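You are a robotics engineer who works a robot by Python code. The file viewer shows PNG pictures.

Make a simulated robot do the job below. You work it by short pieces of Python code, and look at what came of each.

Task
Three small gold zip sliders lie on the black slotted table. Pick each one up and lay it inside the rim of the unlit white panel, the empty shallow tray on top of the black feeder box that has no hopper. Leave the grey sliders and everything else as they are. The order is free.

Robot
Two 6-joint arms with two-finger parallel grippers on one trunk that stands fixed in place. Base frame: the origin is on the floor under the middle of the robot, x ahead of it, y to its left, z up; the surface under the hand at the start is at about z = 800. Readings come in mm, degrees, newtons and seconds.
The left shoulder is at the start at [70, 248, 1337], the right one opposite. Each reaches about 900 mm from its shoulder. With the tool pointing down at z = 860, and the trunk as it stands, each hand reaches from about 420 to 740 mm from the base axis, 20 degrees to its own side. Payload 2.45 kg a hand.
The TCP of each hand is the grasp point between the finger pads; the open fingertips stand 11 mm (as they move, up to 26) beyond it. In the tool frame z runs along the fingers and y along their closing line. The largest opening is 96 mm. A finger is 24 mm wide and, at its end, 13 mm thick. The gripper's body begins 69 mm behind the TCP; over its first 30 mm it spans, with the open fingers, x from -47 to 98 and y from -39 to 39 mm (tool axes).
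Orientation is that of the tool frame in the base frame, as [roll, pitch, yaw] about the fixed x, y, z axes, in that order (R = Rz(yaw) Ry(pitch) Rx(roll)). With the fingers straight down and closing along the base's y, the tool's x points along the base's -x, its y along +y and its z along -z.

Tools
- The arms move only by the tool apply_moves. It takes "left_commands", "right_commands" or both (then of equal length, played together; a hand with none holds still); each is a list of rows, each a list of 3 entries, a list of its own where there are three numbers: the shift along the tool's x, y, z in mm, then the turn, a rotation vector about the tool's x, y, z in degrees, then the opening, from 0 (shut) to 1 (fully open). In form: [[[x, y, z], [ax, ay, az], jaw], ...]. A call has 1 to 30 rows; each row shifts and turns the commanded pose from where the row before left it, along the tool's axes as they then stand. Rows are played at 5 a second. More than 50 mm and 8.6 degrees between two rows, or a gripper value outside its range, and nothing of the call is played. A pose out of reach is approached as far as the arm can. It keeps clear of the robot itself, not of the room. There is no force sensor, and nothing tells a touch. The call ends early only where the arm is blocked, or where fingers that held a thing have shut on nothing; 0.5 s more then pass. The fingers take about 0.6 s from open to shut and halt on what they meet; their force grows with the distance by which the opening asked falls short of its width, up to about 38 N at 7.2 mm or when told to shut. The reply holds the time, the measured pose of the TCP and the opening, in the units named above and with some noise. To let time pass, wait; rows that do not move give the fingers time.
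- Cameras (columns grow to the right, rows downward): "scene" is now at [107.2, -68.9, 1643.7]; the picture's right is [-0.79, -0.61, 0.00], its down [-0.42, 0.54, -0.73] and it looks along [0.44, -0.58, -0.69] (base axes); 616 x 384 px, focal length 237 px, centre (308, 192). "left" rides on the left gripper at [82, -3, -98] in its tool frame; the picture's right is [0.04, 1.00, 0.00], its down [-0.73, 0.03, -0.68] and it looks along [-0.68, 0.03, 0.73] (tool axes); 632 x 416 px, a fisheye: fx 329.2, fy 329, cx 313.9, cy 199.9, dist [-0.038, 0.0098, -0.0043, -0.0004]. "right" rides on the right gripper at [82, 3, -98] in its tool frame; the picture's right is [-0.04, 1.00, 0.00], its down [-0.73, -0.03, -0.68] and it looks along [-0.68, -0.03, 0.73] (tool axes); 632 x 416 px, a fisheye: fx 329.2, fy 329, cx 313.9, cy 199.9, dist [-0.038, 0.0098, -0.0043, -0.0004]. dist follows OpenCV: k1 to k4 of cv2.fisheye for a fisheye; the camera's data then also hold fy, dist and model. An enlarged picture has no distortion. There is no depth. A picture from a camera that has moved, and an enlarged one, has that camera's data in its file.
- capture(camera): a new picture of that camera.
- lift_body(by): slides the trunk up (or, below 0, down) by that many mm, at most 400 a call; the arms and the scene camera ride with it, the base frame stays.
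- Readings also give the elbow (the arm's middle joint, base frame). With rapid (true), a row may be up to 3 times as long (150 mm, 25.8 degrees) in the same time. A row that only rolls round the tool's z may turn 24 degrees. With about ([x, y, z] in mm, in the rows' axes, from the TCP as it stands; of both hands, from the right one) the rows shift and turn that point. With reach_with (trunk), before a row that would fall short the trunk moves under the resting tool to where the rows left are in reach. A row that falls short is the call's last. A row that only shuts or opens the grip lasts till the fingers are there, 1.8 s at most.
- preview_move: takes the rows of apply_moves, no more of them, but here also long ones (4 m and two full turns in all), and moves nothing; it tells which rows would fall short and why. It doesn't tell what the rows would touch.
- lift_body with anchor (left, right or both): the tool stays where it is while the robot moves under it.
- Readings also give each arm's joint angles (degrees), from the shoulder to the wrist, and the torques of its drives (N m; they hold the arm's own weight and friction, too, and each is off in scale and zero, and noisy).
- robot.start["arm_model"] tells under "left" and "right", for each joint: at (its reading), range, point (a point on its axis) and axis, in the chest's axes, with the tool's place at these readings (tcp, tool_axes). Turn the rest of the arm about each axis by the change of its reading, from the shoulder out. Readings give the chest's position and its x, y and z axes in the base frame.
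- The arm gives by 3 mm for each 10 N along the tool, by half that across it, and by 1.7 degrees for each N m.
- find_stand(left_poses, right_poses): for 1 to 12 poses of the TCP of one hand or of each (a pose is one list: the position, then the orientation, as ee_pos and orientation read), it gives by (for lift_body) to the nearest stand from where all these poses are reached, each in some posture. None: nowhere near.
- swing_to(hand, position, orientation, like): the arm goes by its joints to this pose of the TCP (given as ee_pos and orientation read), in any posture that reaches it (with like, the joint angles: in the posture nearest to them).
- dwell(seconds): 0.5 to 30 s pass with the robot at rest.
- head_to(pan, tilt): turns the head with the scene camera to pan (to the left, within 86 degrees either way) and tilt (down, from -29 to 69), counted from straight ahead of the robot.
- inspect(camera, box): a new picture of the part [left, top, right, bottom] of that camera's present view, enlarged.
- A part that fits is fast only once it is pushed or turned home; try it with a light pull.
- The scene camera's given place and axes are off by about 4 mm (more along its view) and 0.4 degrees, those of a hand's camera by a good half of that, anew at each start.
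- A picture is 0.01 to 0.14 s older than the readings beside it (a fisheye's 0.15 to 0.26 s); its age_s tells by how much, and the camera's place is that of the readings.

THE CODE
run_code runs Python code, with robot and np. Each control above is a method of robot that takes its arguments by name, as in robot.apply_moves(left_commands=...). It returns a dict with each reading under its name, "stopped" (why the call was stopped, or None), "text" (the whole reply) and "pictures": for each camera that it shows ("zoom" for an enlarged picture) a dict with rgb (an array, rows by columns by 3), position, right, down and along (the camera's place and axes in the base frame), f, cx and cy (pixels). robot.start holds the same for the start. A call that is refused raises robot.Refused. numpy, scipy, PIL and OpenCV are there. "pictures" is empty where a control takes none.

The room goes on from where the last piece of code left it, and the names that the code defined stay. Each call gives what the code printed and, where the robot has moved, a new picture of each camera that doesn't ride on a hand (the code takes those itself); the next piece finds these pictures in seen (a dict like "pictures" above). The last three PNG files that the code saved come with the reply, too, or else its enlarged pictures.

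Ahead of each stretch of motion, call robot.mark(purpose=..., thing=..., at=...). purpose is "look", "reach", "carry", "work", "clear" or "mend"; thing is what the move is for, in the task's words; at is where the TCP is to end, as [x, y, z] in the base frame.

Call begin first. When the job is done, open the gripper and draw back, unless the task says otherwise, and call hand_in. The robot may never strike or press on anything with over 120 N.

Request:
begin()

```text
The code runs in /workdir/runs/start0.
time_s: 0.0
left_ee_pos: [679.9, 247.4, 1134.7]
left_orientation: [179.9, 0.0, -179.9]
left_grip_width: 95.9
left_joint angles: [121.2, 0.1, 0.0, 68.0, 0.0, -53.0, -0.1]
left_joint torques: [16.21, 0.36, 1.37, -7.77, -0.51, -0.19, -0.27]
left_elbow: [408.8, 248.2, 1504.1]
right_ee_pos: [401.5, -504.3, 1134.7]
right_orientation: [179.9, 0.0, 180.0]
right_grip_width: 96.1
right_joint angles: [170.6, 76.8, 0.0, 117.3, -82.7, -75.5, 27.4]
right_joint torques: [7.48, -23.69, -1.04, 0.0, -0.02, 0.11, -0.03]
right_elbow: [115.5, -614.0, 1418.5]
trunk travel left (down, up): [-822.0, 18.0]
chest position: [3.9, -1.8, 1337.2]
chest axes: [[1.0, 0.0002, -0.0037], [-0.0002, 1.0, 0.0016], [0.0037, -0.0016, 1.0]]
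head pan, tilt: [-52.3, 43.0]
at 0 s; pictures: scene
```

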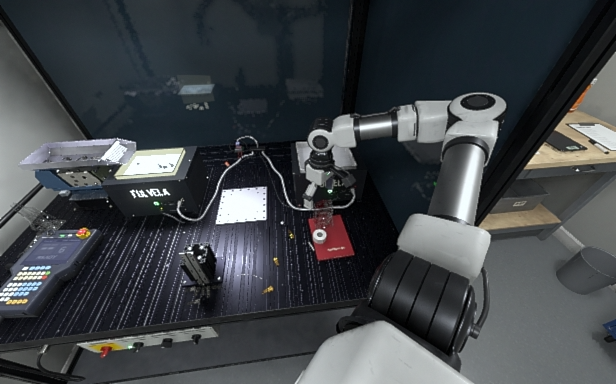

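```python
import json
from PIL import Image
s=robot.start
print(s.keys())
print(s['arm_model'])
p=s['pictures']['scene']
print({k:v for k,v in p.items() if k!='rgb'})
r=robot.inspect(camera='scene',box=[200,190,380,310])
print(r['text'])
print({k:v for k,v in r['pictures']['zoom'].items() if k!='rgb'}, r['pictures']['zoom']['rgb'].shape)
z1=r['pictures']['zoom']
r=robot.inspect(camera='scene',box=[260,110,400,220]); z2=r['pictures']['zoom']
r=robot.inspect(camera='scene',box=[0,120,230,260]); z3=r['pictures']['zoom']
```

```text
dict_keys(['stopped', 'text', 'time_s', 'left_ee_pos', 'left_orientation', 'left_grip_width', 'left_joint angles', 'left_joint torques', 'left_elbow', 'right_ee_pos', 'right_orientation', 'right_grip_width', 'right_joint angles', 'right_joint torques', 'right_elbow', 'trunk travel left (down, up)', 'chest position', 'chest axes', 'head pan, tilt', 'pictures', 'arm_model'])
{'left': {'at': [121.16, 0.09, 0.0, 68.01, -0.01, -52.98, -0.06], 'range': [[-66.0, 170.0], [-23.0, 147.0], [0.0, 0.0], [2.0, 144.0], [-164.0, 164.0], [-115.0, 115.0], [-172.0, 172.0]], 'point': [[65.1, 178.1, 0.2], [65.1, 250.4, 0.1], [161.4, 250.6, 58.8], [402.1, 251.2, 169.2], [500.5, 251.3, 134.7], [670.3, 251.2, 8.4], [670.7, 251.1, -46.6]], 'axis': [[0.0, -1.0, 0.0016], [-0.5205, 0.0014, 0.8538], [0.0, 0.0, 0.0], [-0.0013, 1.0, -0.0024], [-0.8024, 0.0004, 0.5968], [0.0012, -1.0, 0.0022], [-0.0067, 0.0022, 1.0]], 'slides': [False, False, False, False, False, False, False], 'tcp': [671.7, 250.7, -198.2], 'tool_axes': [[-1.0, -0.0001, -0.0067], [-0.0001, 1.0, -0.0022], [0.0067, -0.0022, -1.0]]}, 'right': {'at': [170.61, 76.77, 0.0, 117.29, -82.65, -75.51, 27.44], 'range': [[-66.0, 170.0], [-23.0, 147.0], [0.0, 0.0], [2.0, 144.0], [-164.0, 164.0], [-115.0, 115.0], [-172.0, 172.0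]], 'point': [[65.1, -173.8, 0.8], [65.1, -246.1, 0.9], [69.2, -355.8, 26.5], [109.4, -611.8, 81.4], [210.2, -594.2, 60.9], [392.3, -499.8, 8.9], [392.6, -499.9, -46.1]], 'axis': [[0.0, -1.0, 0.0016], [0.9872, -0.0003, -0.1595], [0.0, 0.0, 0.0], [0.1553, 0.2304, 0.9606], [0.8606, 0.4459, -0.2461], [0.4612, -0.8873, 0.0051], [0.0062, -0.0026, -1.0]], 'slides': [False, False, False, False, False, False, False], 'tcp': [393.6, -500.3, -197.7], 'tool_axes': [[-1.0, -0.0006, -0.0062], [-0.0005, 1.0, -0.0026], [0.0062, -0.0026, -1.0]]}}
{'position': array([ 107.2,  -68.9, 1643.7]), 'right': array([-0.7908, -0.6121,  0.0019]), 'down': array([-0.4204,  0.5409, -0.7284]), 'along': array([ 0.4448, -0.5768, -0.6851]), 'f': 237.4, 'cx': 308.0, 'cy': 192.0, 'age_s': 0.084}
3.20 times; it has an f, cx and cy of its own
{'position': array([ 107.2,  -68.9, 1643.7]), 'right': array([-0.7908, -0.6121,  0.0019]), 'down': array([-0.4204,  0.5409, -0.7284]), 'along': array([ 0.4448, -0.5768, -0.6851]), 'f': 759.7, 'cx': 365.6, 'cy': 6.4, 'age_s': 0.084} (384, 616, 3)
at 0 s; pictures: 002_zoom.png, 003_zoom.png, 004_zoom.png
```

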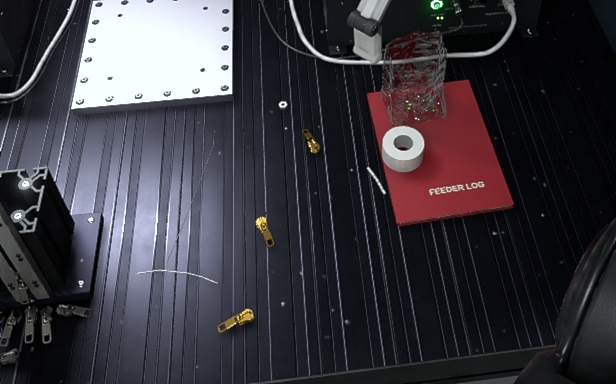

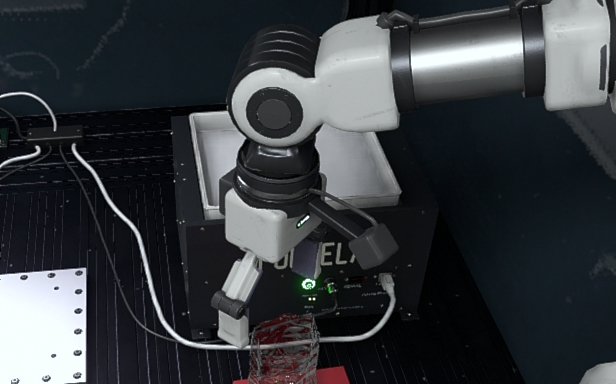

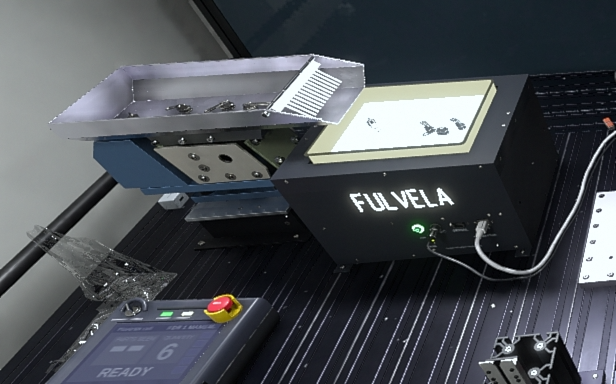

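```python
import cv2
from scipy.spatial.transform import Rotation as Rot
def ray(p,u,v):
    if 'dist' in p and p.get('dist') is not None:
        K=np.array([[p['f'],0,p['cx']],[0,p.get('fy',p['f']),p['cy']],[0,0,1.]])
        xy=cv2.fisheye.undistortPoints(np.array([[[u,v]]],float),K,np.array(p['dist'],float))[0,0]
    else:
        xy=[(u-p['cx'])/p['f'],(v-p['cy'])/p['f']]
    d=np.array(p['right'])*xy[0]+np.array(p['down'])*xy[1]+np.array(p['along'])
    return np.array(p['position'],float),d/np.linalg.norm(d)
def onz(p,u,v,z):
    o,d=ray(p,u,v); return o+d*(z-o[2])/d[2]
def proj(p,X):
    X=np.array(X,float)-p['position']
    c=np.array([X@p['right'],X@p['down'],X@p['along']])
    if 'dist' in p and p.get('dist') is not None:
        K=np.array([[p['f'],0,p['cx']],[0,p.get('fy',p['f']),p['cy']],[0,0,1.]])
        return cv2.fisheye.distortPoints(np.array([[c[:2]/c[2]]]),K,np.array(p['dist'],float))[0,0]
    return np.array([p['cx']+p['f']*c[0]/c[2],p['cy']+p['f']*c[1]/c[2]])
def tri(obs):
    A=np.zeros((3,3));b=np.zeros(3)
    rs=[ray(*o) for o in obs]
    for o,d in rs:
        M=np.eye(3)-np.outer(d,d);A+=M;b+=M@o
    X=np.linalg.solve(A,b)
    return X,[np.linalg.norm(np.cross(X-o,d)) for o,d in rs]
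np.set_printoptions(precision=1,suppress=True)
for uv in [(312,142),(265,231),(237,321)]:
    print(onz(z1,*uv,803))
r=robot.capture(camera='right'); h0=r['pictures']['right']
print({k:v for k,v in h0.items() if k!='rgb'})
Image.fromarray(h0['rgb']).resize((1264,832),Image.LANCZOS).save('h0.png')
r=robot.capture(camera='left'); l0=r['pictures']['left']
Image.fromarray(l0['rgb']).save('l0.png')
Image.fromarray(p['rgb']).resize((1232,768),Image.LANCZOS).save('s0.png')
```

```text
[ 546.  -519.6  803. ]
[ 504.1 -382.4  803. ]
[ 451.8 -281.1  803. ]
{'position': array([ 320.6, -500.1, 1232.4]), 'right': array([ 0.,  1., -0.]), 'down': array([ 0.7, -0. ,  0.7]), 'along': array([ 0.7, -0. , -0.7]), 'f': 329.2, 'cx': 313.9, 'cy': 199.9, 'fy': 329.0, 'dist': array([-0.,  0., -0., -0.]), 'model': 'fisheye', 'age_s': 0.236}
at 0 s; pictures: h0.png, l0.png, s0.png
```

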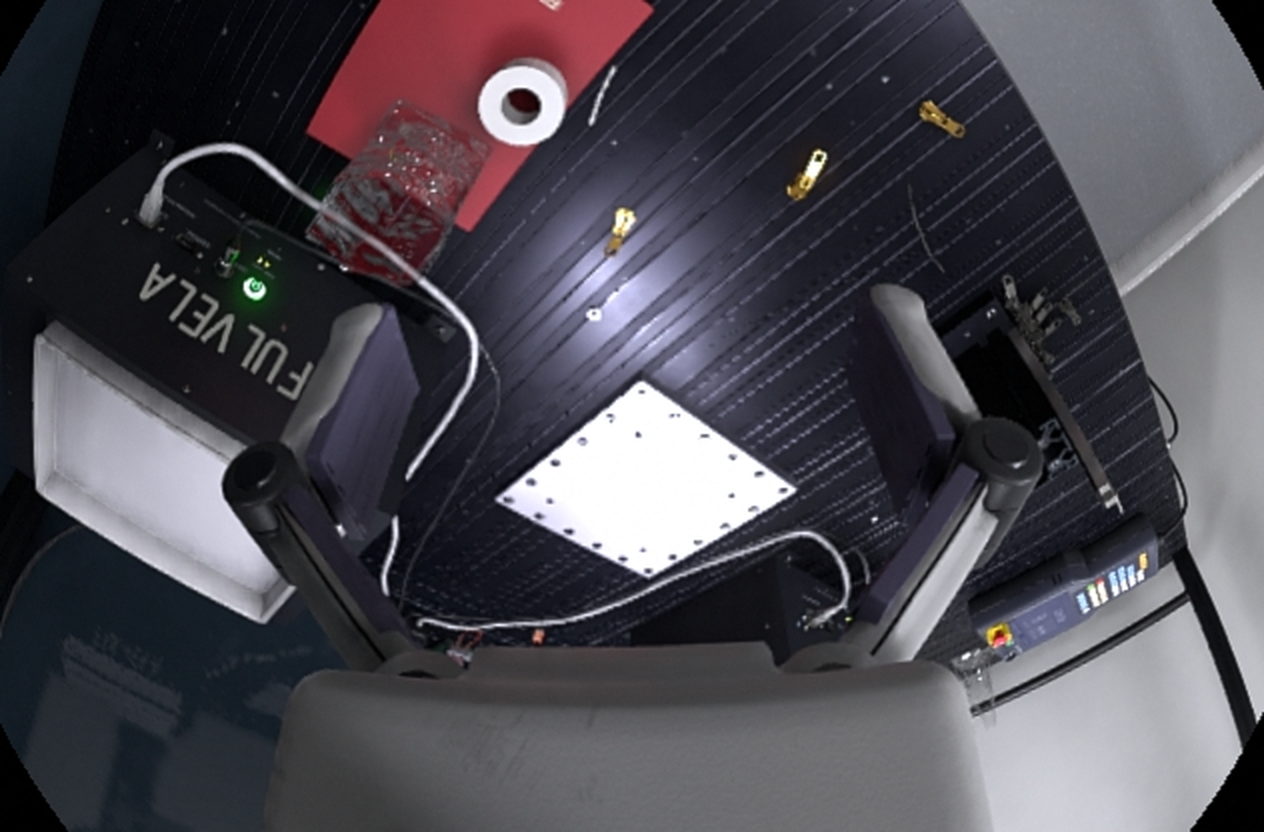

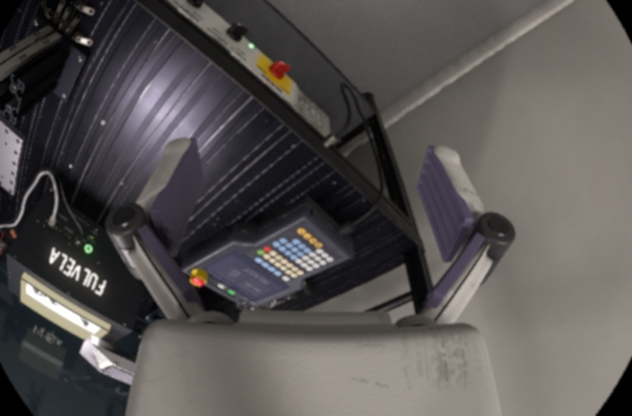

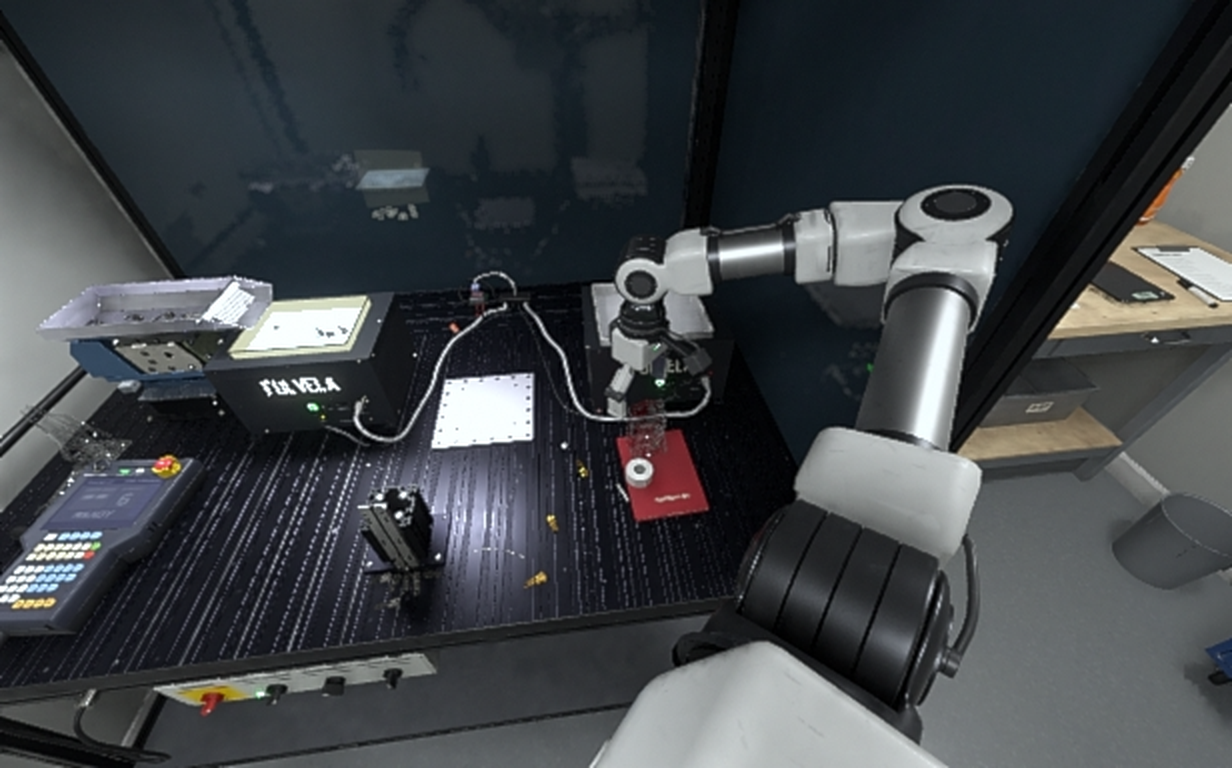

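```python
np.set_printoptions(precision=3,suppress=True)
def zoom(cam,u,v,w,h=None):
    if h is None: h=w*(384/616 if cam=='scene' else 416/632)
    r=robot.inspect(camera=cam,box=[int(round(u-w/2)),int(round(v-h/2)),int(round(u+w/2)),int(round(v+h/2))])
    return r['pictures']['zoom']
def sheet(ps,name,cols=3):
    W=max(q['rgb'].shape[1] for q in ps);H=max(q['rgb'].shape[0] for q in ps)
    rows=(len(ps)+cols-1)//cols
    im=Image.new('RGB',(W*cols,H*rows))
    for i,q in enumerate(ps): im.paste(Image.fromarray(q['rgb']),((i%cols)*W,(i//cols)*H))
    im.save(name); print(W,H)
zs=[zoom('scene',u,v,70) for u,v in [(291,234),(276,262),(268,290)]]
zh=[zoom('right',u,v,80) for u,v in [(310,115),(404,87),(471,59)]]
sheet([zs[0],zh[0],zs[1],zh[1],zs[2],zh[2]],'a.png',2)
for q in zs+zh: print(q['f'],q['cx'],q['cy'],q['rgb'].shape,q['along'],q.get('dist'))
```

```text
632 632
2071.8 456.4 -174.5 (384, 616, 3) [ 0.445 -0.577 -0.685] None
2071.8 587.3 -418.9 (384, 616, 3) [ 0.445 -0.577 -0.685] None
2071.8 657.1 -663.3 (384, 616, 3) [ 0.445 -0.577 -0.685] None
2357.6 345.3 947.8 (632, 632, 3) [ 0.677 -0.026 -0.735] None
2140.0 -337.7 1126.2 (632, 632, 3) [ 0.677 -0.026 -0.735] None
1596.6 -627.2 1157.2 (632, 632, 3) [ 0.677 -0.026 -0.735] None
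at 0 s; pictures: a.png
```

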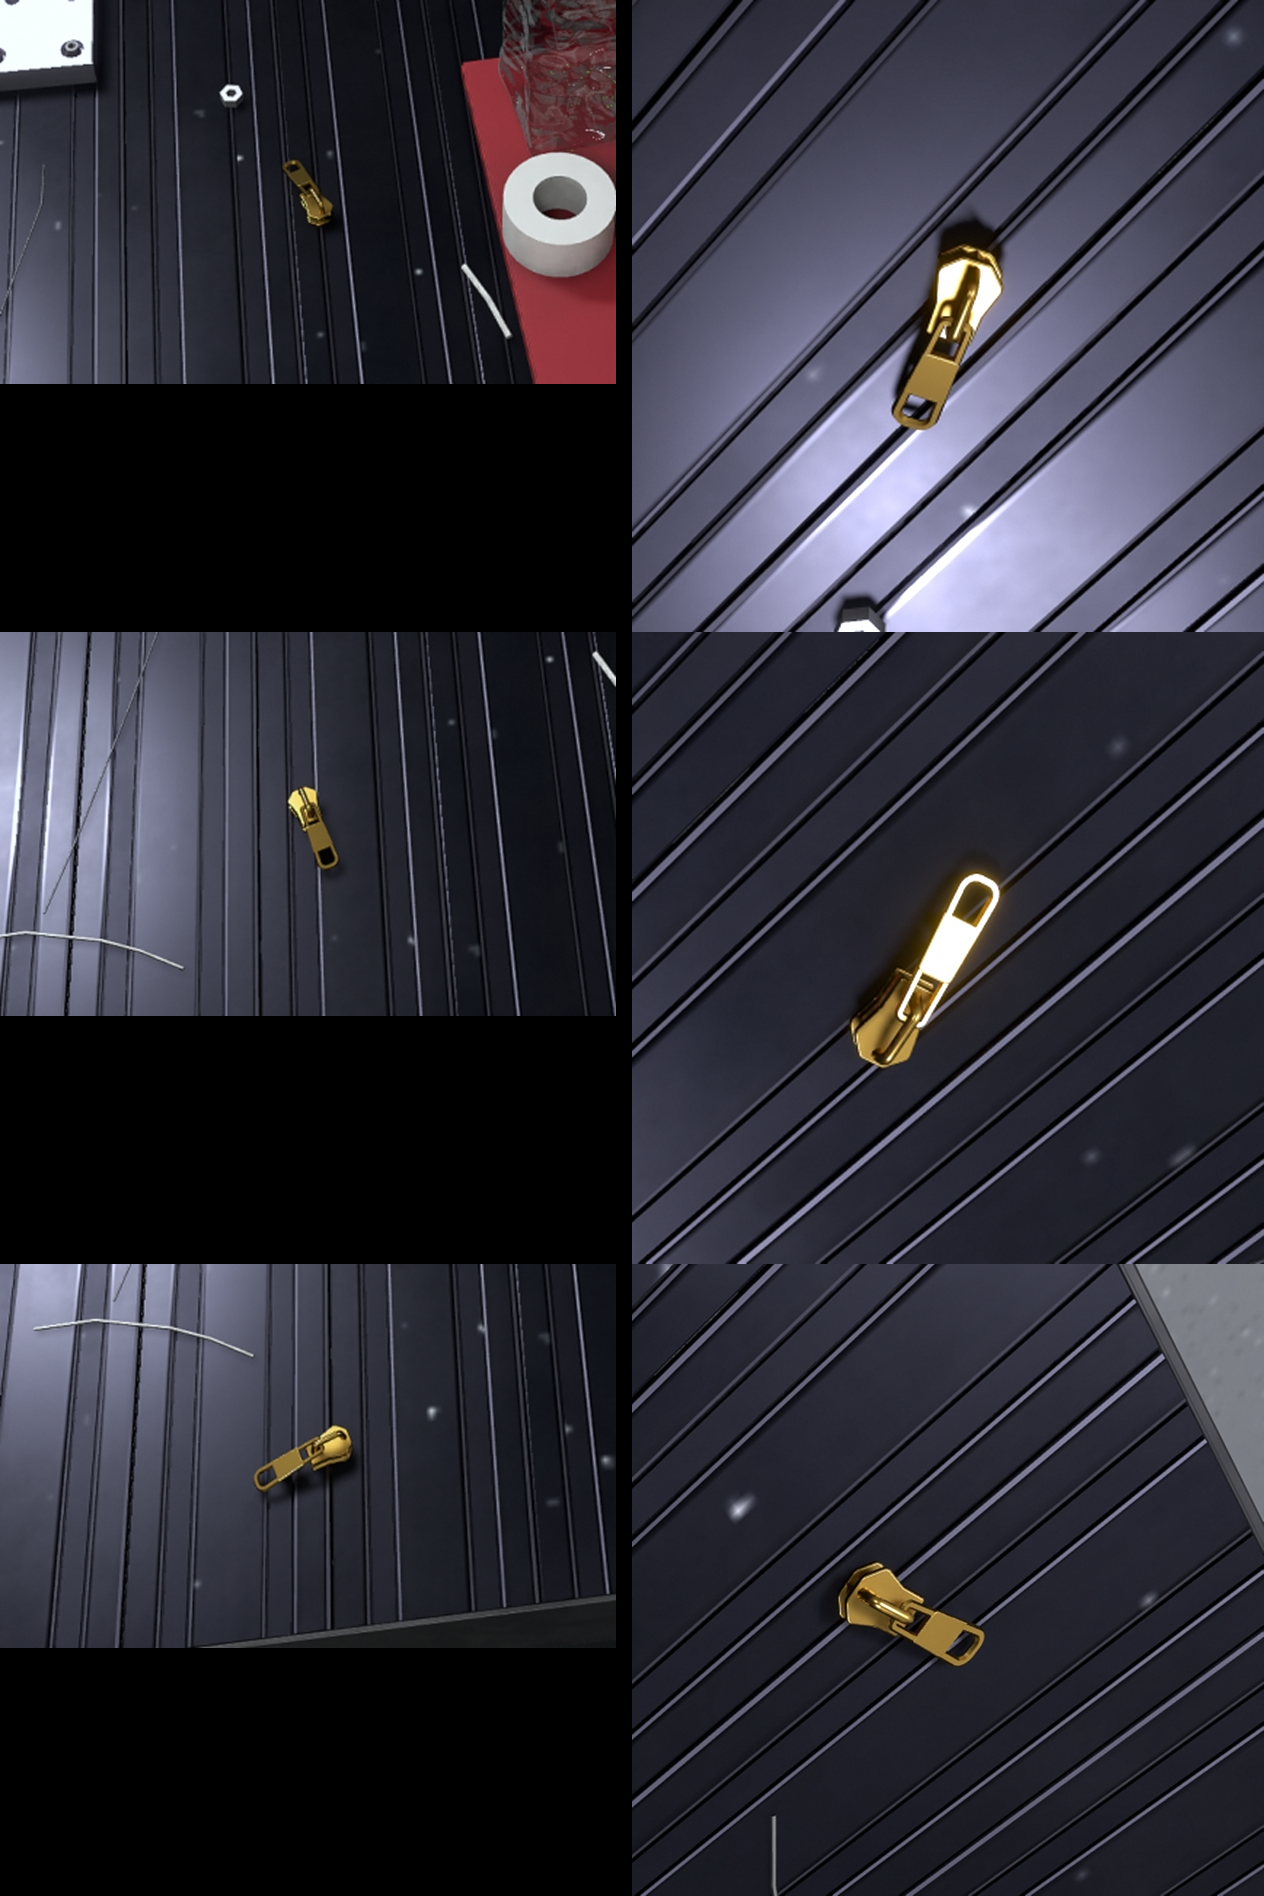

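```python
pts={'A_body':((317,206),(967-632,290)),'A_tabhole':((292,167),(916-632,408)),'A_tabend':((289,160),(912-632,428)),
'B_body':((304,803-632),(888-632,1030-632)),'B_tabhole':((327,856-632),(974-632,900-632)),'B_tabend':((331,868-632),(985-632,875-632)),
'C_body':((335,1445-1264),(875-632,1600-1264)),'C_tabhole':((267,1477-1264),(965-632,1645-1264)),'C_tabend':((255,1483-1264),(981-632,1654-1264))}
for k,(a,b) in pts.items():
    i='ABC'.index(k[0])
    print(k,*tri([(zs[i],*a),(zh[i],*b)]),onz(zh[i],*b,806))
print(tri([(zs[2],252,1355-1264),(zh[2],774-632,1817-1264)]))
t1=zoom('scene',326,160,90)
t2=zoom('right',90,230,180)
sheet([t1,t2],'a.png',2)
```

```text
A_body [ 533.248 -510.249  815.348] [np.float64(0.39611401468426777), np.float64(0.3961140146842476)] [ 538.469 -510.479  806.   ]
A_tabhole [ 559.193 -521.483  813.781] [np.float64(0.3056932067103948), np.float64(0.30569320671030314)] [ 563.986 -521.903  806.   ]
A_tabend [ 561.873 -522.372  816.561] [np.float64(0.4562284624074457), np.float64(0.4562284624072584)] [ 568.541 -522.977  806.   ]
B_body [ 512.33  -385.861  809.262] [np.float64(0.17626944810332032), np.float64(0.17626944810338727)] [ 514.003 -384.952  806.   ]
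B_tabhole [ 486.298 -372.953  809.214] [np.float64(0.2705466756144565), np.float64(0.27054667561438583)] [ 487.848 -371.932  806.   ]
B_tabend [ 482.427 -370.824  806.316] [np.float64(0.4431982566991039), np.float64(0.4431982566991373)] [ 483.02  -370.636  806.   ]
C_body [ 445.504 -291.268  807.408] [np.float64(0.7314849184551745), np.float64(0.7314849184550797)] [ 446.675 -290.356  806.   ]
C_tabhole [ 457.625 -264.927  806.949] [np.float64(0.15969498953276062), np.float64(0.1596949895327411)] [ 458.097 -264.353  806.   ]
C_tabend [ 459.799 -260.198  807.011] [np.float64(0.2701085685551305), np.float64(0.2701085685550514)] [ 460.412 -259.542  806.   ]
(array([ 501.299, -298.71 ,  803.986]), [np.float64(0.15571447299348573), np.float64(0.15571447299353383)])
632 632
at 0 s; pictures: a.png
```

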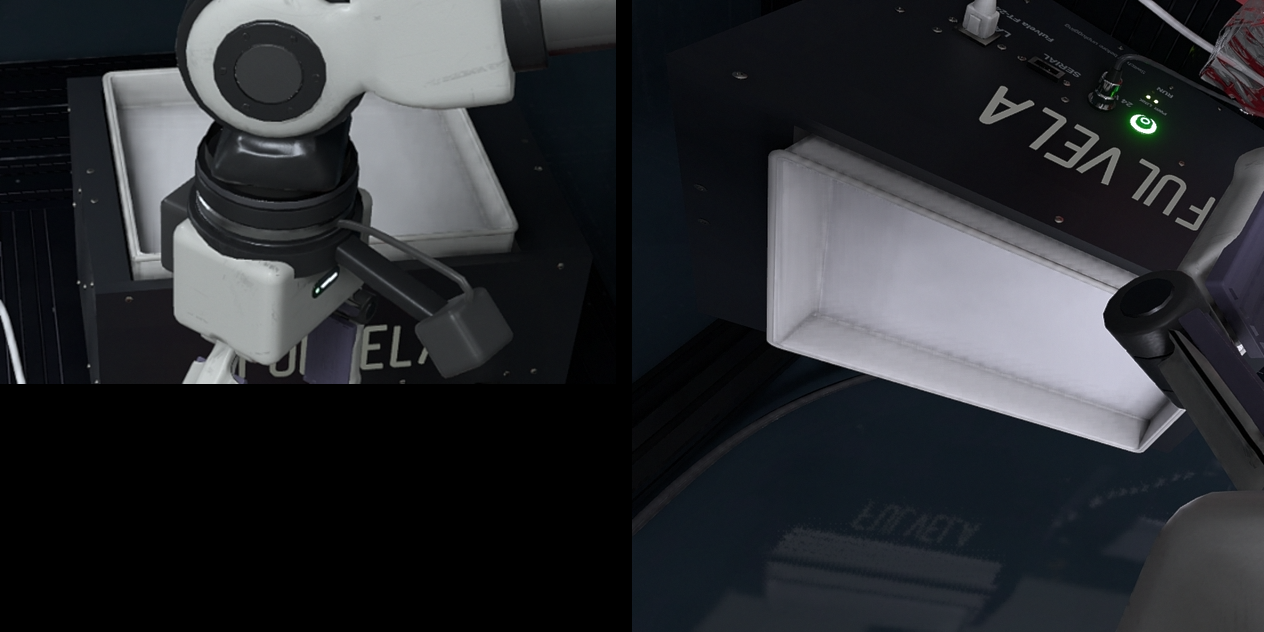

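```python
nr,e=tri([(t1,516,229),(t2,140,152)]);print('nr',nr,e)
fl,e=tri([(t1,104,74),(t2,511,451)]);print('fl',fl,e)
print('screw',tri([(t1,561,265),(t2,108,76)]))
print('nr base',tri([(t1,513,250),(t2,162,128)]))
print('fl floor',tri([(t1,121,112),(t2,512,418)]))
zt=(nr[2]+fl[2])/2
print('nl',onz(t1,133,258,zt),'fr',onz(t2,137,344,zt))
# white plate corners
print('plate',tri([(z1,233,95),(h0,641/2,380/2)]),tri([(z1,72,108),(h0,797/2,490/2)]))
print('nut',tri([(zs[0],231,94),(h0,594/2,314/2)]))
print('book',tri([(z1,367,94),(h0,470/2,231/2)]),tri([(z1,470,82),(h0,307/2,132/2)]),tri([(z1,398,222),(h0,654/2,9/2)]))
print('tape',tri([(zs[0],560,196),(h0,521/2,104/2)]))
b1=zoom('scene',324,216,70);b2=zoom('right',200,95,130)
b3=zoom('scene',200,272,100);b4=zoom('right',520,195,150)
sheet([b1,b2,b3,b4],'a.png',2)
```

```text
nr [ 471.014 -899.878  986.452] [np.float64(3.164448958923952), np.float64(3.164448958924022)]
fl [ 781.09  -840.896 1011.191] [np.float64(5.097819398047824), np.float64(5.097819398047806)]
screw (array([ 448.494, -938.791,  942.844]), [np.float64(2.1208482284036463), np.float64(2.1208482284033026)])
nr base (array([ 466.782, -895.596,  972.514]), [np.float64(1.4139764318604608), np.float64(1.4139764318603967)])
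fl floor (array([ 764.315, -840.955,  987.528]), [np.float64(3.0114246716615174), np.float64(3.0114246716616173)])
nl [ 640.195 -705.044  998.822] fr [  626.579 -1038.79    998.822]
plate (array([ 676.556, -502.836,  822.258]), [np.float64(0.1508669930095847), np.float64(0.15086699300940135)]) (array([ 833.29 , -348.949,  821.226]), [np.float64(2.2797324381646416), np.float64(2.2797324381645385)])
nut (array([ 614.695, -537.667,  813.386]), [np.float64(0.19454535106077797), np.float64(0.19454535106067622)])
book (array([ 530.78 , -620.997,  820.473]), [np.float64(0.8150571378545032), np.float64(0.8150571378545527)]) (array([ 436.611, -737.185,  807.877]), [np.float64(4.920967962459109), np.float64(4.9209679624590645)]) (array([ 380.113, -486.824,  813.751]), [np.float64(1.3844241827537533), np.float64(1.384424182753793)])
tape (array([ 431.555, -568.978,  845.196]), [np.float64(1.028585547646485), np.float64(1.0285855476465733)])
632 632
at 0 s; pictures: a.png
```

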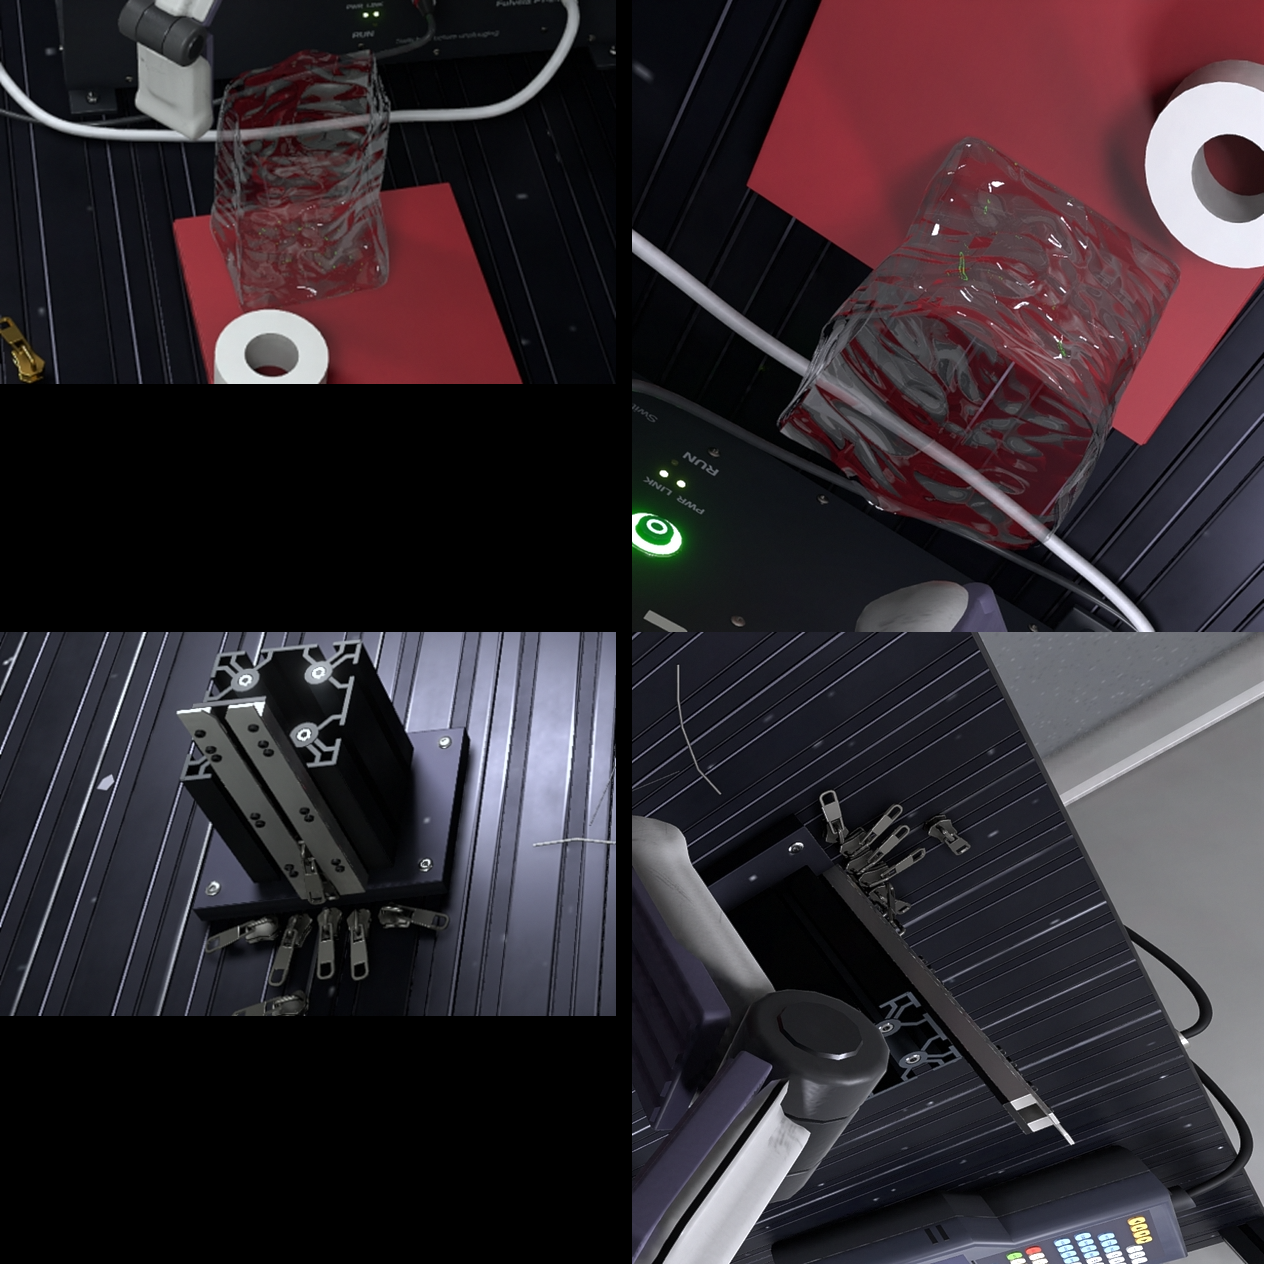

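```python
from scipy.optimize import least_squares
def corr(q,c):
    A=np.array([q['right'],q['down'],q['along']]).T
    B=A@Rot.from_rotvec(np.radians(c[3:])).as_matrix()
    o=dict(q);o['position']=q['position']+A@c[:3];o['right'],o['down'],o['along']=B.T
    return o
OBS={}
for k,(a,b) in pts.items():
    i='ABC'.index(k[0]); OBS[k]=(k[2:],[('s',zs[i],*a),('h',zh[i],*b)])
OBS['wire']=('table',[('s',zs[2],252,1355-1264),('h',zh[2],774-632,1817-1264)])
OBS['sp1']=('table',[('s',zs[2],432,1412-1264),('h',zh[2],739-632,1507-1264)])
OBS['sp2']=('table',[('s',zs[2],198,1584-1264),('h',zh[2],1148-632,1600-1264)])
OBS['sp3']=('table',[('s',zs[0],240,158),('h',zh[0],968-632,510)])
OBS['sp4']=('table',[('s',zs[0],330,154),('h',zh[0],813-632,373)])
OBS['sp5']=('table',[('s',zs[0],320,335),('h',zh[0],1233-632,36)])
OBS['sp6']=('table',[('s',zs[1],335,938-632),('h',zh[1],1118-632,745-632)])
OBS['nr']=('rim',[('s',t1,516,229),('h',t2,140,152)])
OBS['fl']=('rim',[('s',t1,104,74),('h',t2,511,451)])
OBS['screw']=('screw',[('s',t1,561,265),('h',t2,108,76)])
OBS['led1']=('led',[('s',b1,366,15),('h',b2,681-632,484)])
OBS['led2']=('led',[('s',b1,376,14),('h',b2,664-632,474)])
OBS['bk1']=('book',[('s',b1,173,221),('h',b2,1144-632,445)])
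OBS['bk2']=('book',[('s',b1,450,183),('h',b2,748-632,185)])
OBS['fx1']=('fx',[('s',b3,426,863-632),('h',b4,796-632,848-632)])
def BA(OBS,tz=(800,5)):
    names=list(OBS);gs=sorted({OBS[n][0] for n in names})
    X0={n:tri([o[1:] for o in OBS[n][1]])[0] for n in names}
    x0=np.r_[np.zeros(12),[np.mean([X0[n][2] for n in names if OBS[n][0]==g]) for g in gs],np.ravel([X0[n][:2] for n in names])]
    def un(x):
        Z=dict(zip(gs,x[12:12+len(gs)]));xy=x[12+len(gs):].reshape(-1,2)
        return {'s':x[:6],'h':x[6:12]},Z,{n:np.r_[xy[i],Z[OBS[n][0]]] for i,n in enumerate(names)}
    def f(x):
        C,Z,X=un(x);r=list(C['s']/[3,3,5,.3,.3,.3])+list(C['h']/[1.5,1.5,2.5,.17,.17,.17])
        if 'table' in Z: r.append((Z['table']-tz[0])/tz[1])
        for n in names:
            for c,q,u,v in OBS[n][1]:
                r+=list((proj(corr(q,C[c]),X[n])-[u,v])/max(1.0,q['f']*0.0010))
        return np.array(r)
    s=least_squares(f,x0);C,Z,X=un(s.x)
    sd=np.sqrt(np.diag(np.linalg.inv(s.jac.T@s.jac)))
    print('cost',s.cost,len(s.fun),C);print({g:(round(Z[g],1),round(sd[12+i],1)) for i,g in enumerate(gs)})
    return C,Z,X
C,Z,X=BA(OBS)
for n in X: print(n,X[n])
print('nl',onz(corr(t1,C['s']),133,258,Z['rim']),'fr',onz(corr(t2,C['h']),137,344,Z['rim']))
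print('bag',tri([(corr(b1,C['s']),374,52),(corr(b2,C['h']),780-632,428)]))
print('fixture top',tri([(corr(b3,C['s']),178,711-632),(corr(b4,C['h']),1073-632,1143-632)]))
```

```text
cost 8.236725083188647 109 {'s': array([-1.207,  0.114,  1.809, -0.095, -0.261, -0.345]), 'h': array([-0.118, -0.015, -1.163, -0.093, -0.047,  0.097])}
{'body': (np.float64(803.8), np.float64(3.6)), 'book': (np.float64(806.7), np.float64(5.0)), 'fx': (np.float64(815.7), np.float64(3.7)), 'led': (np.float64(841.3), np.float64(8.8)), 'rim': (np.float64(1003.8), np.float64(3.8)), 'screw': (np.float64(980.4), np.float64(6.9)), 'tabend': (np.float64(802.9), np.float64(3.6)), 'tabhole': (np.float64(803.4), np.float64(3.6)), 'table': (np.float64(798.2), np.float64(3.5))}
A_body [ 540.193 -510.947  803.775]
A_tabhole [ 566.11  -522.367  803.429]
A_tabend [ 570.847 -523.725  802.949]
B_body [ 515.754 -384.166  803.775]
B_tabhole [ 489.511 -371.014  803.429]
B_tabend [ 484.817 -369.301  802.949]
C_body [ 447.814 -288.89   803.775]
C_tabhole [ 459.616 -262.426  803.429]
C_tabend [ 462.046 -257.43   802.949]
wire [ 504.398 -295.823  798.169]
sp1 [ 427.195 -325.873  798.169]
sp2 [ 452.409 -217.302  798.169]
sp3 [ 593.998 -512.961  798.169]
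sp4 [ 560.041 -543.311  798.169]
sp5 [ 494.075 -459.563  798.169]
sp6 [ 462.746 -346.885  798.169]
nr [ 463.068 -873.804 1003.754]
fl [ 793.487 -847.271 1003.754]
screw [ 433.242 -885.09   980.385]
led1 [ 530.147 -785.711  841.258]
led2 [ 525.994 -789.92   841.258]
bk1 [ 539.601 -625.588  806.659]
bk2 [ 440.934 -736.921  806.659]
fx1 [ 618.192 -195.986  815.701]
nl [ 638.946 -693.439 1003.754] fr [  620.162 -1030.438  1003.754]
bag (array([ 463.886, -683.43 ,  934.672]), [np.float64(0.8388131904347396), np.float64(0.8388131904347759)])
fixture top (array([ 657.988, -138.807, 1011.422]), [np.float64(0.878845044766589), np.float64(0.8788450447664398)])
at 0 s; pictures: none, as the robot has not moved
```

```python
np.set_printoptions(precision=1,suppress=True)
p=robot.start['pictures']['scene']
ps=corr(p,C['s'])
U=np.array([.698,.716,0]);N=np.array([.716,-.698,0])
for uv in [(735,350),(797,465),(730,594),(400,640)]:
    q=onz(ps,uv[0]/2,uv[1]/2,800);print(uv,q,'u',q@U,'n',q@N)
print('elbow',np.array(robot.start['right_elbow'])@U,np.array(robot.start['right_elbow'])@N)
AM=robot.start['arm_model']['right']
def Rt(head,tilt):
    h=np.radians(head);t=np.radians(tilt)
    f=np.array([np.cos(h),np.sin(h),0]);up=np.array([0,0,1.])
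    z=f*np.sin(t)-up*np.cos(t);y=np.cross(up,f);return np.array([np.cross(y,z),y,z]).T
def rpy(R): return Rot.from_matrix(R).as_euler('xyz',degrees=True)
def fk(q,dz=0):
    R=np.eye(3);t=np.zeros(3);P=[]
    for i in range(7):
        a=np.array(AM['axis'][i]);pt=np.array(AM['point'][i]);P.append(R@pt+t)
        if not a.any(): continue
        Ri=Rot.from_rotvec(a/np.linalg.norm(a)*np.radians(q[i]-AM['at'][i])).as_matrix()
        t=t+R@(pt-Ri@pt);R=R@Ri
    CA=np.array(robot.start['chest axes']).T;c=np.array(robot.start['chest position'])+[0,0,dz]
    return CA@(R@AM['tcp']+t)+c,CA@R@np.array(AM['tool_axes']).T,[CA@x+c for x in P]
def ik(pos,R,q0,dz=0):
    def f(q):
        a,B,_=fk(q,dz);return np.r_[a-pos,300*Rot.from_matrix(B.T@R).as_rotvec(),q[2],1e-3*(q-q0)]
    s=least_squares(f,q0);return s.x,np.linalg.norm(s.fun[:6])
q0=np.array(AM['at'])
NR=X['nr'].copy()
def spot(a,b,z): 
    v=NR+U*a+N*b;v[2]=z;return v
for dz in (0,-130):
    print('dz',dz)
    for nm,pos,R in [('A',[535,-509,828],Rt(-22.6,20)),('B',[510,-382,828],Rt(-25.5,20)),('C',[450,-284,828],Rt(-114,20)),('Cup',[450,-300,950],Rt(-114,20)),
      ('T1',spot(80,60,1008),Rt(-50,32)),('T2',spot(135,62,1008),Rt(-47,30)),('T3',spot(190,62,1008),Rt(-44,30)),('T2up',spot(135,62,1060),Rt(-47,30)),('T2b',spot(135,62,1008),Rt(-47,38))]:
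        q,e=ik(np.array(pos),R,q0,dz);P=fk(q,dz)[2]
        print(nm,np.array(pos),q,round(e,1),'elbow',P[3],round(P[3]@U),round(P[3]@N))
print(robot.find_stand(right_poses=[list(spot(135,62,1008))+list(rpy(Rt(-47,30))),[535,-509,828]+list(rpy(Rt(-22.6,20))),[450,-284,828]+list(rpy(Rt(-114,20)))])['text'])
f1=zoom('right',180,190,100);f2=zoom('right',460,185,100);f3=zoom('scene',318,188,60)
sheet([f1,f2,f3],'a.png',2)
```

```text
(735, 350) [  482.8 -1088.5   800. ] u -442.3675312256953 n 1105.4277658697279
(797, 465) [ 187.3 -815.4  800. ] u -453.08482615379063 n 703.2878024053406
(730, 594) [ 167.9 -473.5  800. ] u -221.79684179150865 n 450.7197961302757
(400, 640) [558.  -70.6 800. ] u 338.99198002465744 n 448.801510739774
elbow -359.005 511.27
dz 0
A [ 535 -509  828] [ 190.7  148.7   -0.    81.9 -155.6  -74.9   19.1] 0.0 elbow [ 159.4 -443.3 1027.9] -206 424
B [ 510 -382  828] [ 185.7  163.5    0.    97.4 -172.4  -85.    27. ] 0.0 elbow [ 136.  -354.3  982. ] -159 345
C [ 450 -284  828] [ 94.1  -4.2   0.   93.5 -60.2 -20.  178.3] 0.0 elbow [ 445.1 -220.4 1333.1] 153 472
Cup [ 450 -300  950] [112.5  -2.3   0.  108.8 -54.2 -21.1 169.7] 0.0 elbow [ 427.7 -232.6 1452.7] 132 469
T1 [ 561.9 -858.4 1008. ] [ 242.6  130.3   -0.    10.4 -159.8  -50.2    1. ] 2.4 elbow [ 299.  -534.6 1253.2] -174 587
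T2 [ 601.7 -820.4 1008. ] [ 245.1  134.2   -0.    10.4 -163.3  -52.4    2.1] 4.7 elbow [ 319.7 -517.4 1255.3] -147 590
T3 [ 640.1 -781.  1008. ] [ 79.4  41.8  -0.   10.4   7.2 -41.4   0.5] 4.1 elbow [ 338.6 -498.4 1255.3] -120 590
T2up [ 601.7 -820.4 1060. ] [ 242.8  132.5    0.    22.9 -162.6  -63.6    4.6] 0.0 elbow [ 309.2 -524.8 1248.8] -160 588
T2b [ 601.7 -820.4 1008. ] [ 227.5  132.6    0.    33.8 -157.2  -54.3   11.5] 0.0 elbow [ 277.6 -524.4 1188.3] -182 565
dz -130
A [ 535 -509  828] [ 194.1  139.8   -0.    98.1 -147.5  -92.3   26.3] 0.0 elbow [ 169.  -490.3  936.5] -233 463
B [ 510 -382  828] [ 192.3  158.3    0.   113.3 -166.3 -106.8   30.4] 0.0 elbow [ 173.6 -386.6  872.8] -156 394
C [ 450 -284  828] [113.8  -5.4   0.  109.4 -48.1 -20.7 166.3] 0.0 elbow [ 423.9 -212.5 1330. ] 144 452
Cup [ 450 -300  950] [132.2  -2.7   0.  117.2 -35.4 -28.6 149.1] 0.0 elbow [ 368.  -230.1 1436.6] 92 424
T1 [ 561.9 -858.4 1008. ] [ 241.7  126.     0.    33.9 -159.9  -73.2    6. ] 0.0 elbow [ 278.5 -551.7 1129.9] -201 585
T2 [ 601.7 -820.4 1008. ] [ 246.7  131.     0.    30.9 -164.6  -74.5    5.1] 0.0 elbow [ 307.8 -531.4 1138.2] -166 591
T3 [ 640.1 -781.  1008. ] [107.3  44.6   0.   31.6 -16.4 -41.5   7. ] 0.0 elbow [ 333.7 -511.8 1257.6] -134 596
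T2up [ 601.7 -820.4 1060. ] [ 253.4  131.1   -0.    30.5 -168.7  -79.     3.5] 0.0 elbow [ 314.7 -531.  1166.5] -160 596
T2b [ 601.7 -820.4 1008. ] [ 233.4  128.4   -0.    46.7 -158.2  -72.1   12.2] 0.0 elbow [ 274.8 -542.5 1093.2] -197 575
by: None
632 632
at 0 s; pictures: scene, a.png
```

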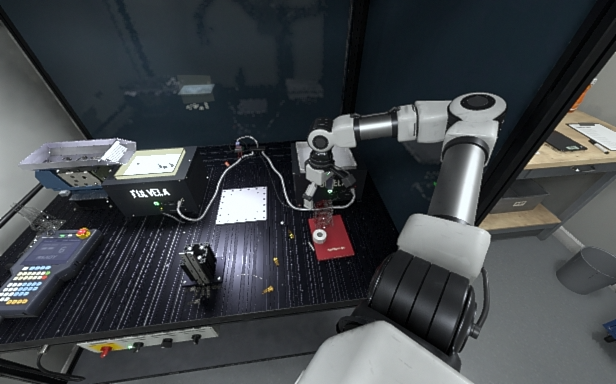

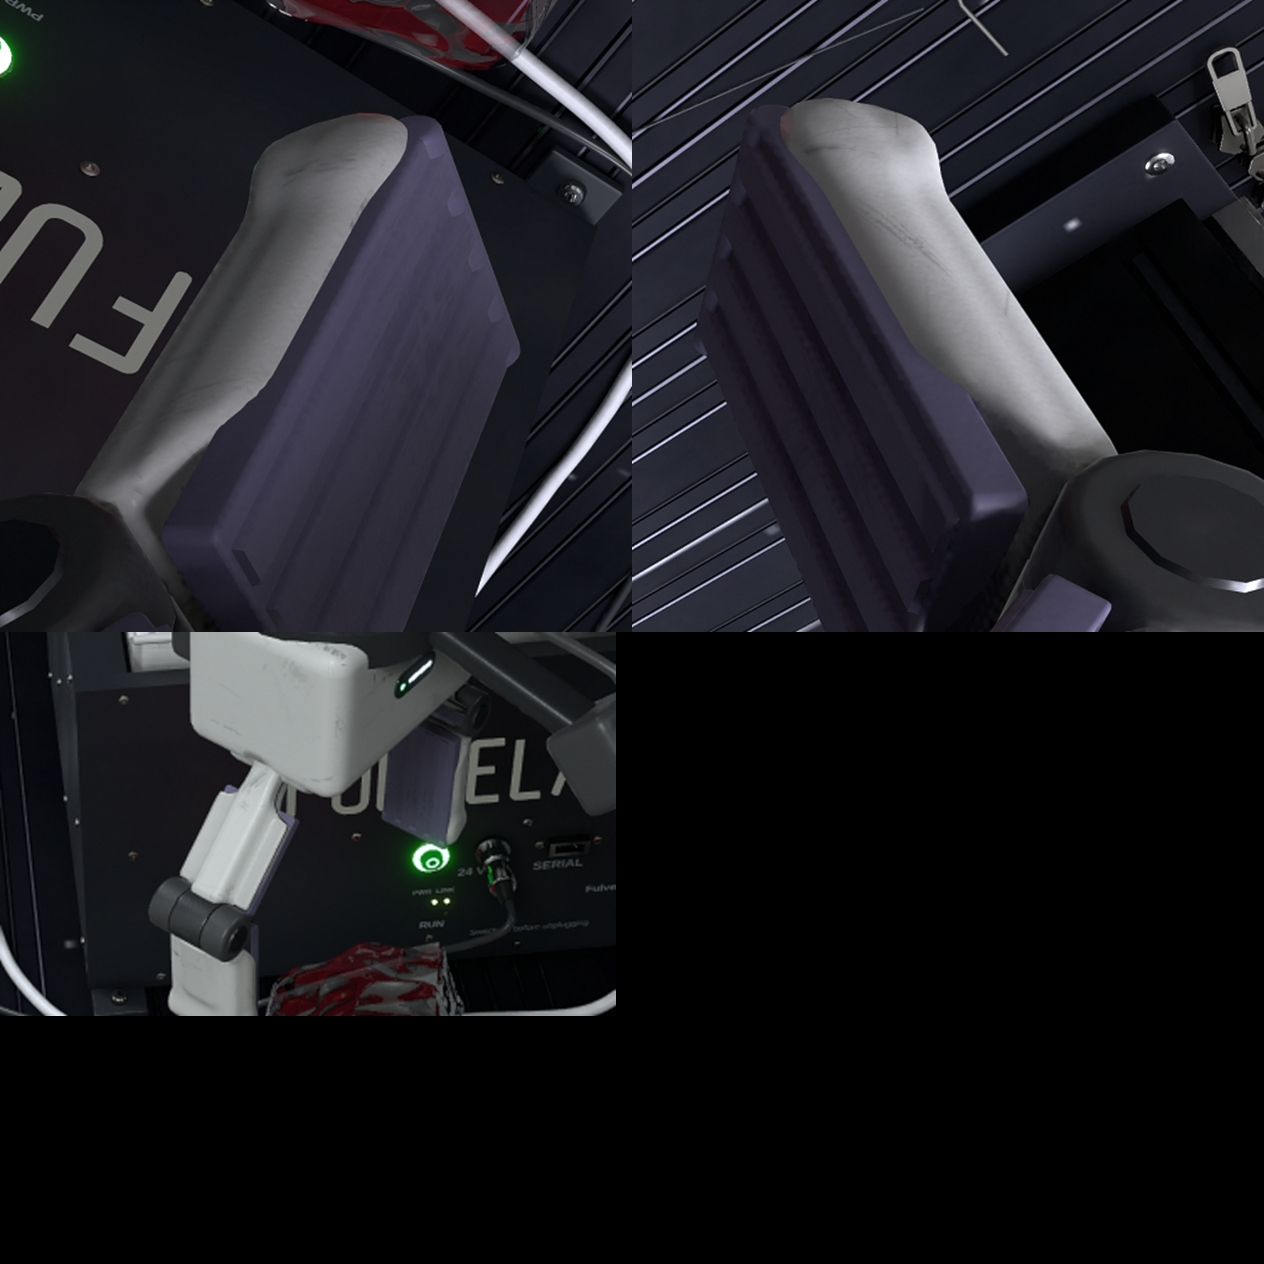

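```python
RG=np.array(AM['range'],float);lo=RG[:,0]-1;hi=RG[:,1]+1
def ik(pos,R,q0,dz=0):
    def f(q):
        a,B,_=fk(q,dz);return np.r_[a-pos,300*Rot.from_matrix(B.T@R).as_rotvec(),q[2],1e-3*(q-q0)]
    s=least_squares(f,np.clip(q0,lo+.01,hi-.01),bounds=(lo,hi));return s.x,np.linalg.norm(s.fun[:6])
q1=np.array([115,40,0,70,-40,-40,0.])
for dz in (0,-130,-180):
    print('dz',dz)
    for nm,pos,R in [('A',[535,-509,828],Rt(-22.6,15)),('B',[510,-382,828],Rt(-25.5,15)),('C',[450,-284,828],Rt(-114,15)),('Cup',[450,-300,950],Rt(-114,15)),('C2',[450,-284,828],Rt(66,15)),('C2up',[450,-300,950],Rt(66,15)),
      ('T1',spot(80,60,1008),Rt(-50,32)),('T2',spot(135,62,1008),Rt(-47,30)),('T3',spot(190,62,1008),Rt(-44,30)),('T2up',spot(135,62,1060),Rt(-47,30)),('T2b',spot(135,62,1008),Rt(-47,35)),('T2c',spot(135,52,1008),Rt(-47,25))]:
        q,e=ik(np.array(pos),R,q1,dz);P=fk(q,dz)[2]
        print(nm,np.array(pos),q,round(e,1),'elbow',P[3],round(P[3]@U),round(P[3]@N))
def pose(r): return np.array(r['right_ee_pos'],float),Rot.from_euler('xyz',r['right_orientation'],degrees=True).as_matrix()
P0,R0=pose(robot.start)
def toolray(q,u,v,P,R):
    o,d=ray(q,u,v);return R.T@(o-P),R.T@d
for q,uv,y in [(f1,(437,118),-48),(f1,(521,352),-48),(f1,(213,532),-48),(f2,(120,106),48),(f2,(64,342),48),(f2,(342,502),48)]:
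    o,d=toolray(q,*uv,P0,R0);print(o+d*(y-o[1])/d[1])
print(o)
print(robot.find_stand(right_poses=[list(spot(135,62,1008))+list(rpy(Rt(-47,30))),[535,-509,828]+list(rpy(Rt(-22.6,15)))])['text'])
print(robot.find_stand(right_poses=[list(spot(135,62,1008))+list(rpy(Rt(-47,35))),[535,-509,828]+list(rpy(Rt(-22.6,15)))])['text'])
print(robot.find_stand(right_poses=[list(spot(135,52,1008))+list(rpy(Rt(-47,25))),[535,-509,828]+list(rpy(Rt(-22.6,15)))])['text'])
```

```text
dz 0
A [ 535 -509  828] [ 92.8  31.    0.   78.7 -35.2   1.3  26.7] 0.0 elbow [ 392.3 -441.4 1322.4] -42 589
B [ 510 -382  828] [95.1 17.  -0.  94.9 13.9 15.3 -5.6] 0.0 elbow [ 429.7 -357.8 1338.7] 44 557
C [ 450 -284  828] [ 95.   -2.    0.   95.9 112.9  14.4   3.2] 0.0 elbow [ 445.9 -235.  1339.3] 143 483
Cup [ 450 -300  950] [113.5   0.6   0.  110.8 -58.4 -16.5 171.5] 0.0 elbow [ 426.  -252.1 1459. ] 117 481
C2 [ 450 -284  828] [ 95.3  14.5  -0.  102.3 -54.9  16.5 -26.4] 0.0 elbow [ 434.2 -342.  1340.2] 58 550
C2up [ 450 -300  950] [115.3  22.5   0.  116.5 -55.6   6.8 -31.1] 0.0 elbow [ 396.3 -391.5 1457.8] -4 557
T1 [ 561.9 -858.4 1008. ] [ 77.1  49.7  -0.   10.4  12.3 -39.3  -3.5] 2.4 elbow [ 299.  -534.6 1253.2] -174 587
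T2 [ 601.7 -820.4 1008. ] [ 78.6  45.8  -0.   10.4   9.3 -41.4  -1.4] 4.7 elbow [ 319.6 -517.4 1255.3] -147 590
T3 [ 640.1 -781.  1008. ] [ 79.4  41.8   0.   10.4   7.2 -41.4   0.5] 4.1 elbow [ 338.6 -498.4 1255.3] -120 590
T2up [ 601.7 -820.4 1060. ] [ 93.1  47.5   0.   23.   -2.8 -39.2   0.7] 0.0 elbow [ 324.4 -524.8 1320.5] -149 599
T2b [ 601.7 -820.4 1008. ] [ 88.2  46.8  -0.   27.2   2.2 -26.5  -1. ] 0.0 elbow [ 325.2 -521.7 1298.2] -147 597
T2c [ 594.5 -813.4 1008. ] [ 79.6  46.   -0.   10.4   8.4 -46.7  -1.2] 8.2 elbow [ 320.1 -518.3 1259.9] -148 591
dz -130
A [ 535 -509  828] [115.9  39.1   0.   94.6 -84.7 -12.   67.4] 0.0 elbow [ 345.  -484.9 1306.9] -106 585
B [ 510 -382  828] [ 115.9   22.     0.   110.4 -136.6  -15.5  140.6] 0.0 elbow [ 395.9 -388.8 1331.9] -2 555
C [ 450 -284  828] [114.7  -2.5  -0.  111.5 -51.6 -15.9 167.5] 0.0 elbow [ 423.  -231.5 1336.5] 129 464
Cup [ 450 -300  950] [133.4   0.8   0.  118.8 -35.7 -24.9 147.4] 0.0 elbow [ 363.5 -252.9 1443. ] 73 437
C2 [ 450 -284  828] [116.3  19.4   0.  118.  -53.9   8.  -29.8] 0.0 elbow [ 400.7 -372.4 1336.6] 13 547
C2up [ 450 -300  950] [137.6  26.9   0.  124.8 -29.3  -9.4 -56.2] 0.0 elbow [ 318.  -417.9 1434. ] -77 519
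T1 [ 561.9 -858.4 1008. ] [111.7  54.    0.   33.9 -22.4 -38.4   6.9] 0.0 elbow [ 286.  -551.7 1260.5] -195 590
T2 [ 601.7 -820.4 1008. ] [108.2  49.   -0.   30.9 -17.4 -42.    5.8] 0.0 elbow [ 313.  -531.4 1255.2] -162 595
T3 [ 640.1 -781.  1008. ] [107.3  44.6   0.   31.6 -16.4 -41.5   7. ] 0.0 elbow [ 333.7 -511.8 1257.6] -134 596
T2up [ 601.7 -820.4 1060. ] [114.4  48.9  -0.   30.5 -22.2 -47.    6.9] 0.0 elbow [ 306.9 -531.  1281.3] -166 590
T2b [ 601.7 -820.4 1008. ] [114.7  50.7  -0.   41.9 -29.4 -31.3  13.9] 0.0 elbow [ 298.3 -538.6 1278.6] -177 590
T2c [ 594.5 -813.4 1008. ] [104.9  48.3  -0.   24.4 -12.7 -50.9   3.1] 0.0 elbow [ 318.6 -528.5 1241.7] -156 597
dz -180
A [ 535 -509  828] [124.6  41.8   0.   98.4 -79.4 -18.3  59.8] 0.0 elbow [ 317.3 -498.4 1291. ] -135 575
B [ 510 -382  828] [ 124.    23.7    0.   114.3 -119.   -16.   121.9] 0.0 elbow [ 371.5 -399.1 1324.3] -26 545
C [ 450 -284  828] [122.4  -2.7   0.  115.3 -41.7 -18.2 157.2] 0.0 elbow [ 402.5 -230.3 1332.5] 116 449
Cup [ 450 -300  950] [140.7   0.8  -0.  119.7 -29.2 -30.5 140. ] 0.0 elbow [ 330.9 -253.  1428.8] 50 413
C2 [ 450 -284  828] [124.7  21.    0.  122.  -75.7   3.2  -7.9] 0.0 elbow [ 375.  -382.8 1331.7] -12 536
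C2up [ 450 -300  950] [145.9  27.4  -0.  125.7 -27.2 -16.7 -56.5] 0.0 elbow [ 281.6 -421.1 1416.3] -105 496
T1 [ 561.9 -858.4 1008. ] [118.5  53.9  -0.   33.9 -28.1 -43.4   8.5] 0.0 elbow [ 278.3 -551.7 1235.6] -201 584
T2 [ 601.7 -820.4 1008. ] [114.2  48.9   0.   30.6 -22.1 -46.7   6.9] 0.0 elbow [ 307.  -531.1 1230.5] -166 591
T3 [ 640.1 -781.  1008. ] [112.9  44.5  -0.   31.3 -20.4 -46.2   7.9] 0.0 elbow [ 327.9 -511.5 1233.1] -137 592
T2up [ 601.7 -820.4 1060. ] [117.3  48.   -0.   26.  -23.  -53.6   5.9] 0.0 elbow [ 306.8 -527.1 1245.3] -163 588
T2b [ 601.7 -820.4 1008. ] [121.2  50.8   0.   42.2 -34.4 -36.3  15.3] 0.0 elbow [ 288.4 -539.  1254. ] -185 583
T2c [ 594.5 -813.4 1008. ] [110.1  48.1  -0.   23.1 -16.6 -56.    3.7] 0.0 elbow [ 315.5 -527.5 1214.5] -158 594
[  8.9 -48.   11.9]
[-16.  -48.   12.2]
[ 10.5 -48.  -32.8]
[12.3 48.   8.4]
[-11.   48.    7.7]
[ 14.1  48.  -35.4]
[ 80.9   4.4 -97.7]
by: None
by: None
by: None
at 0 s; pictures: scene
```

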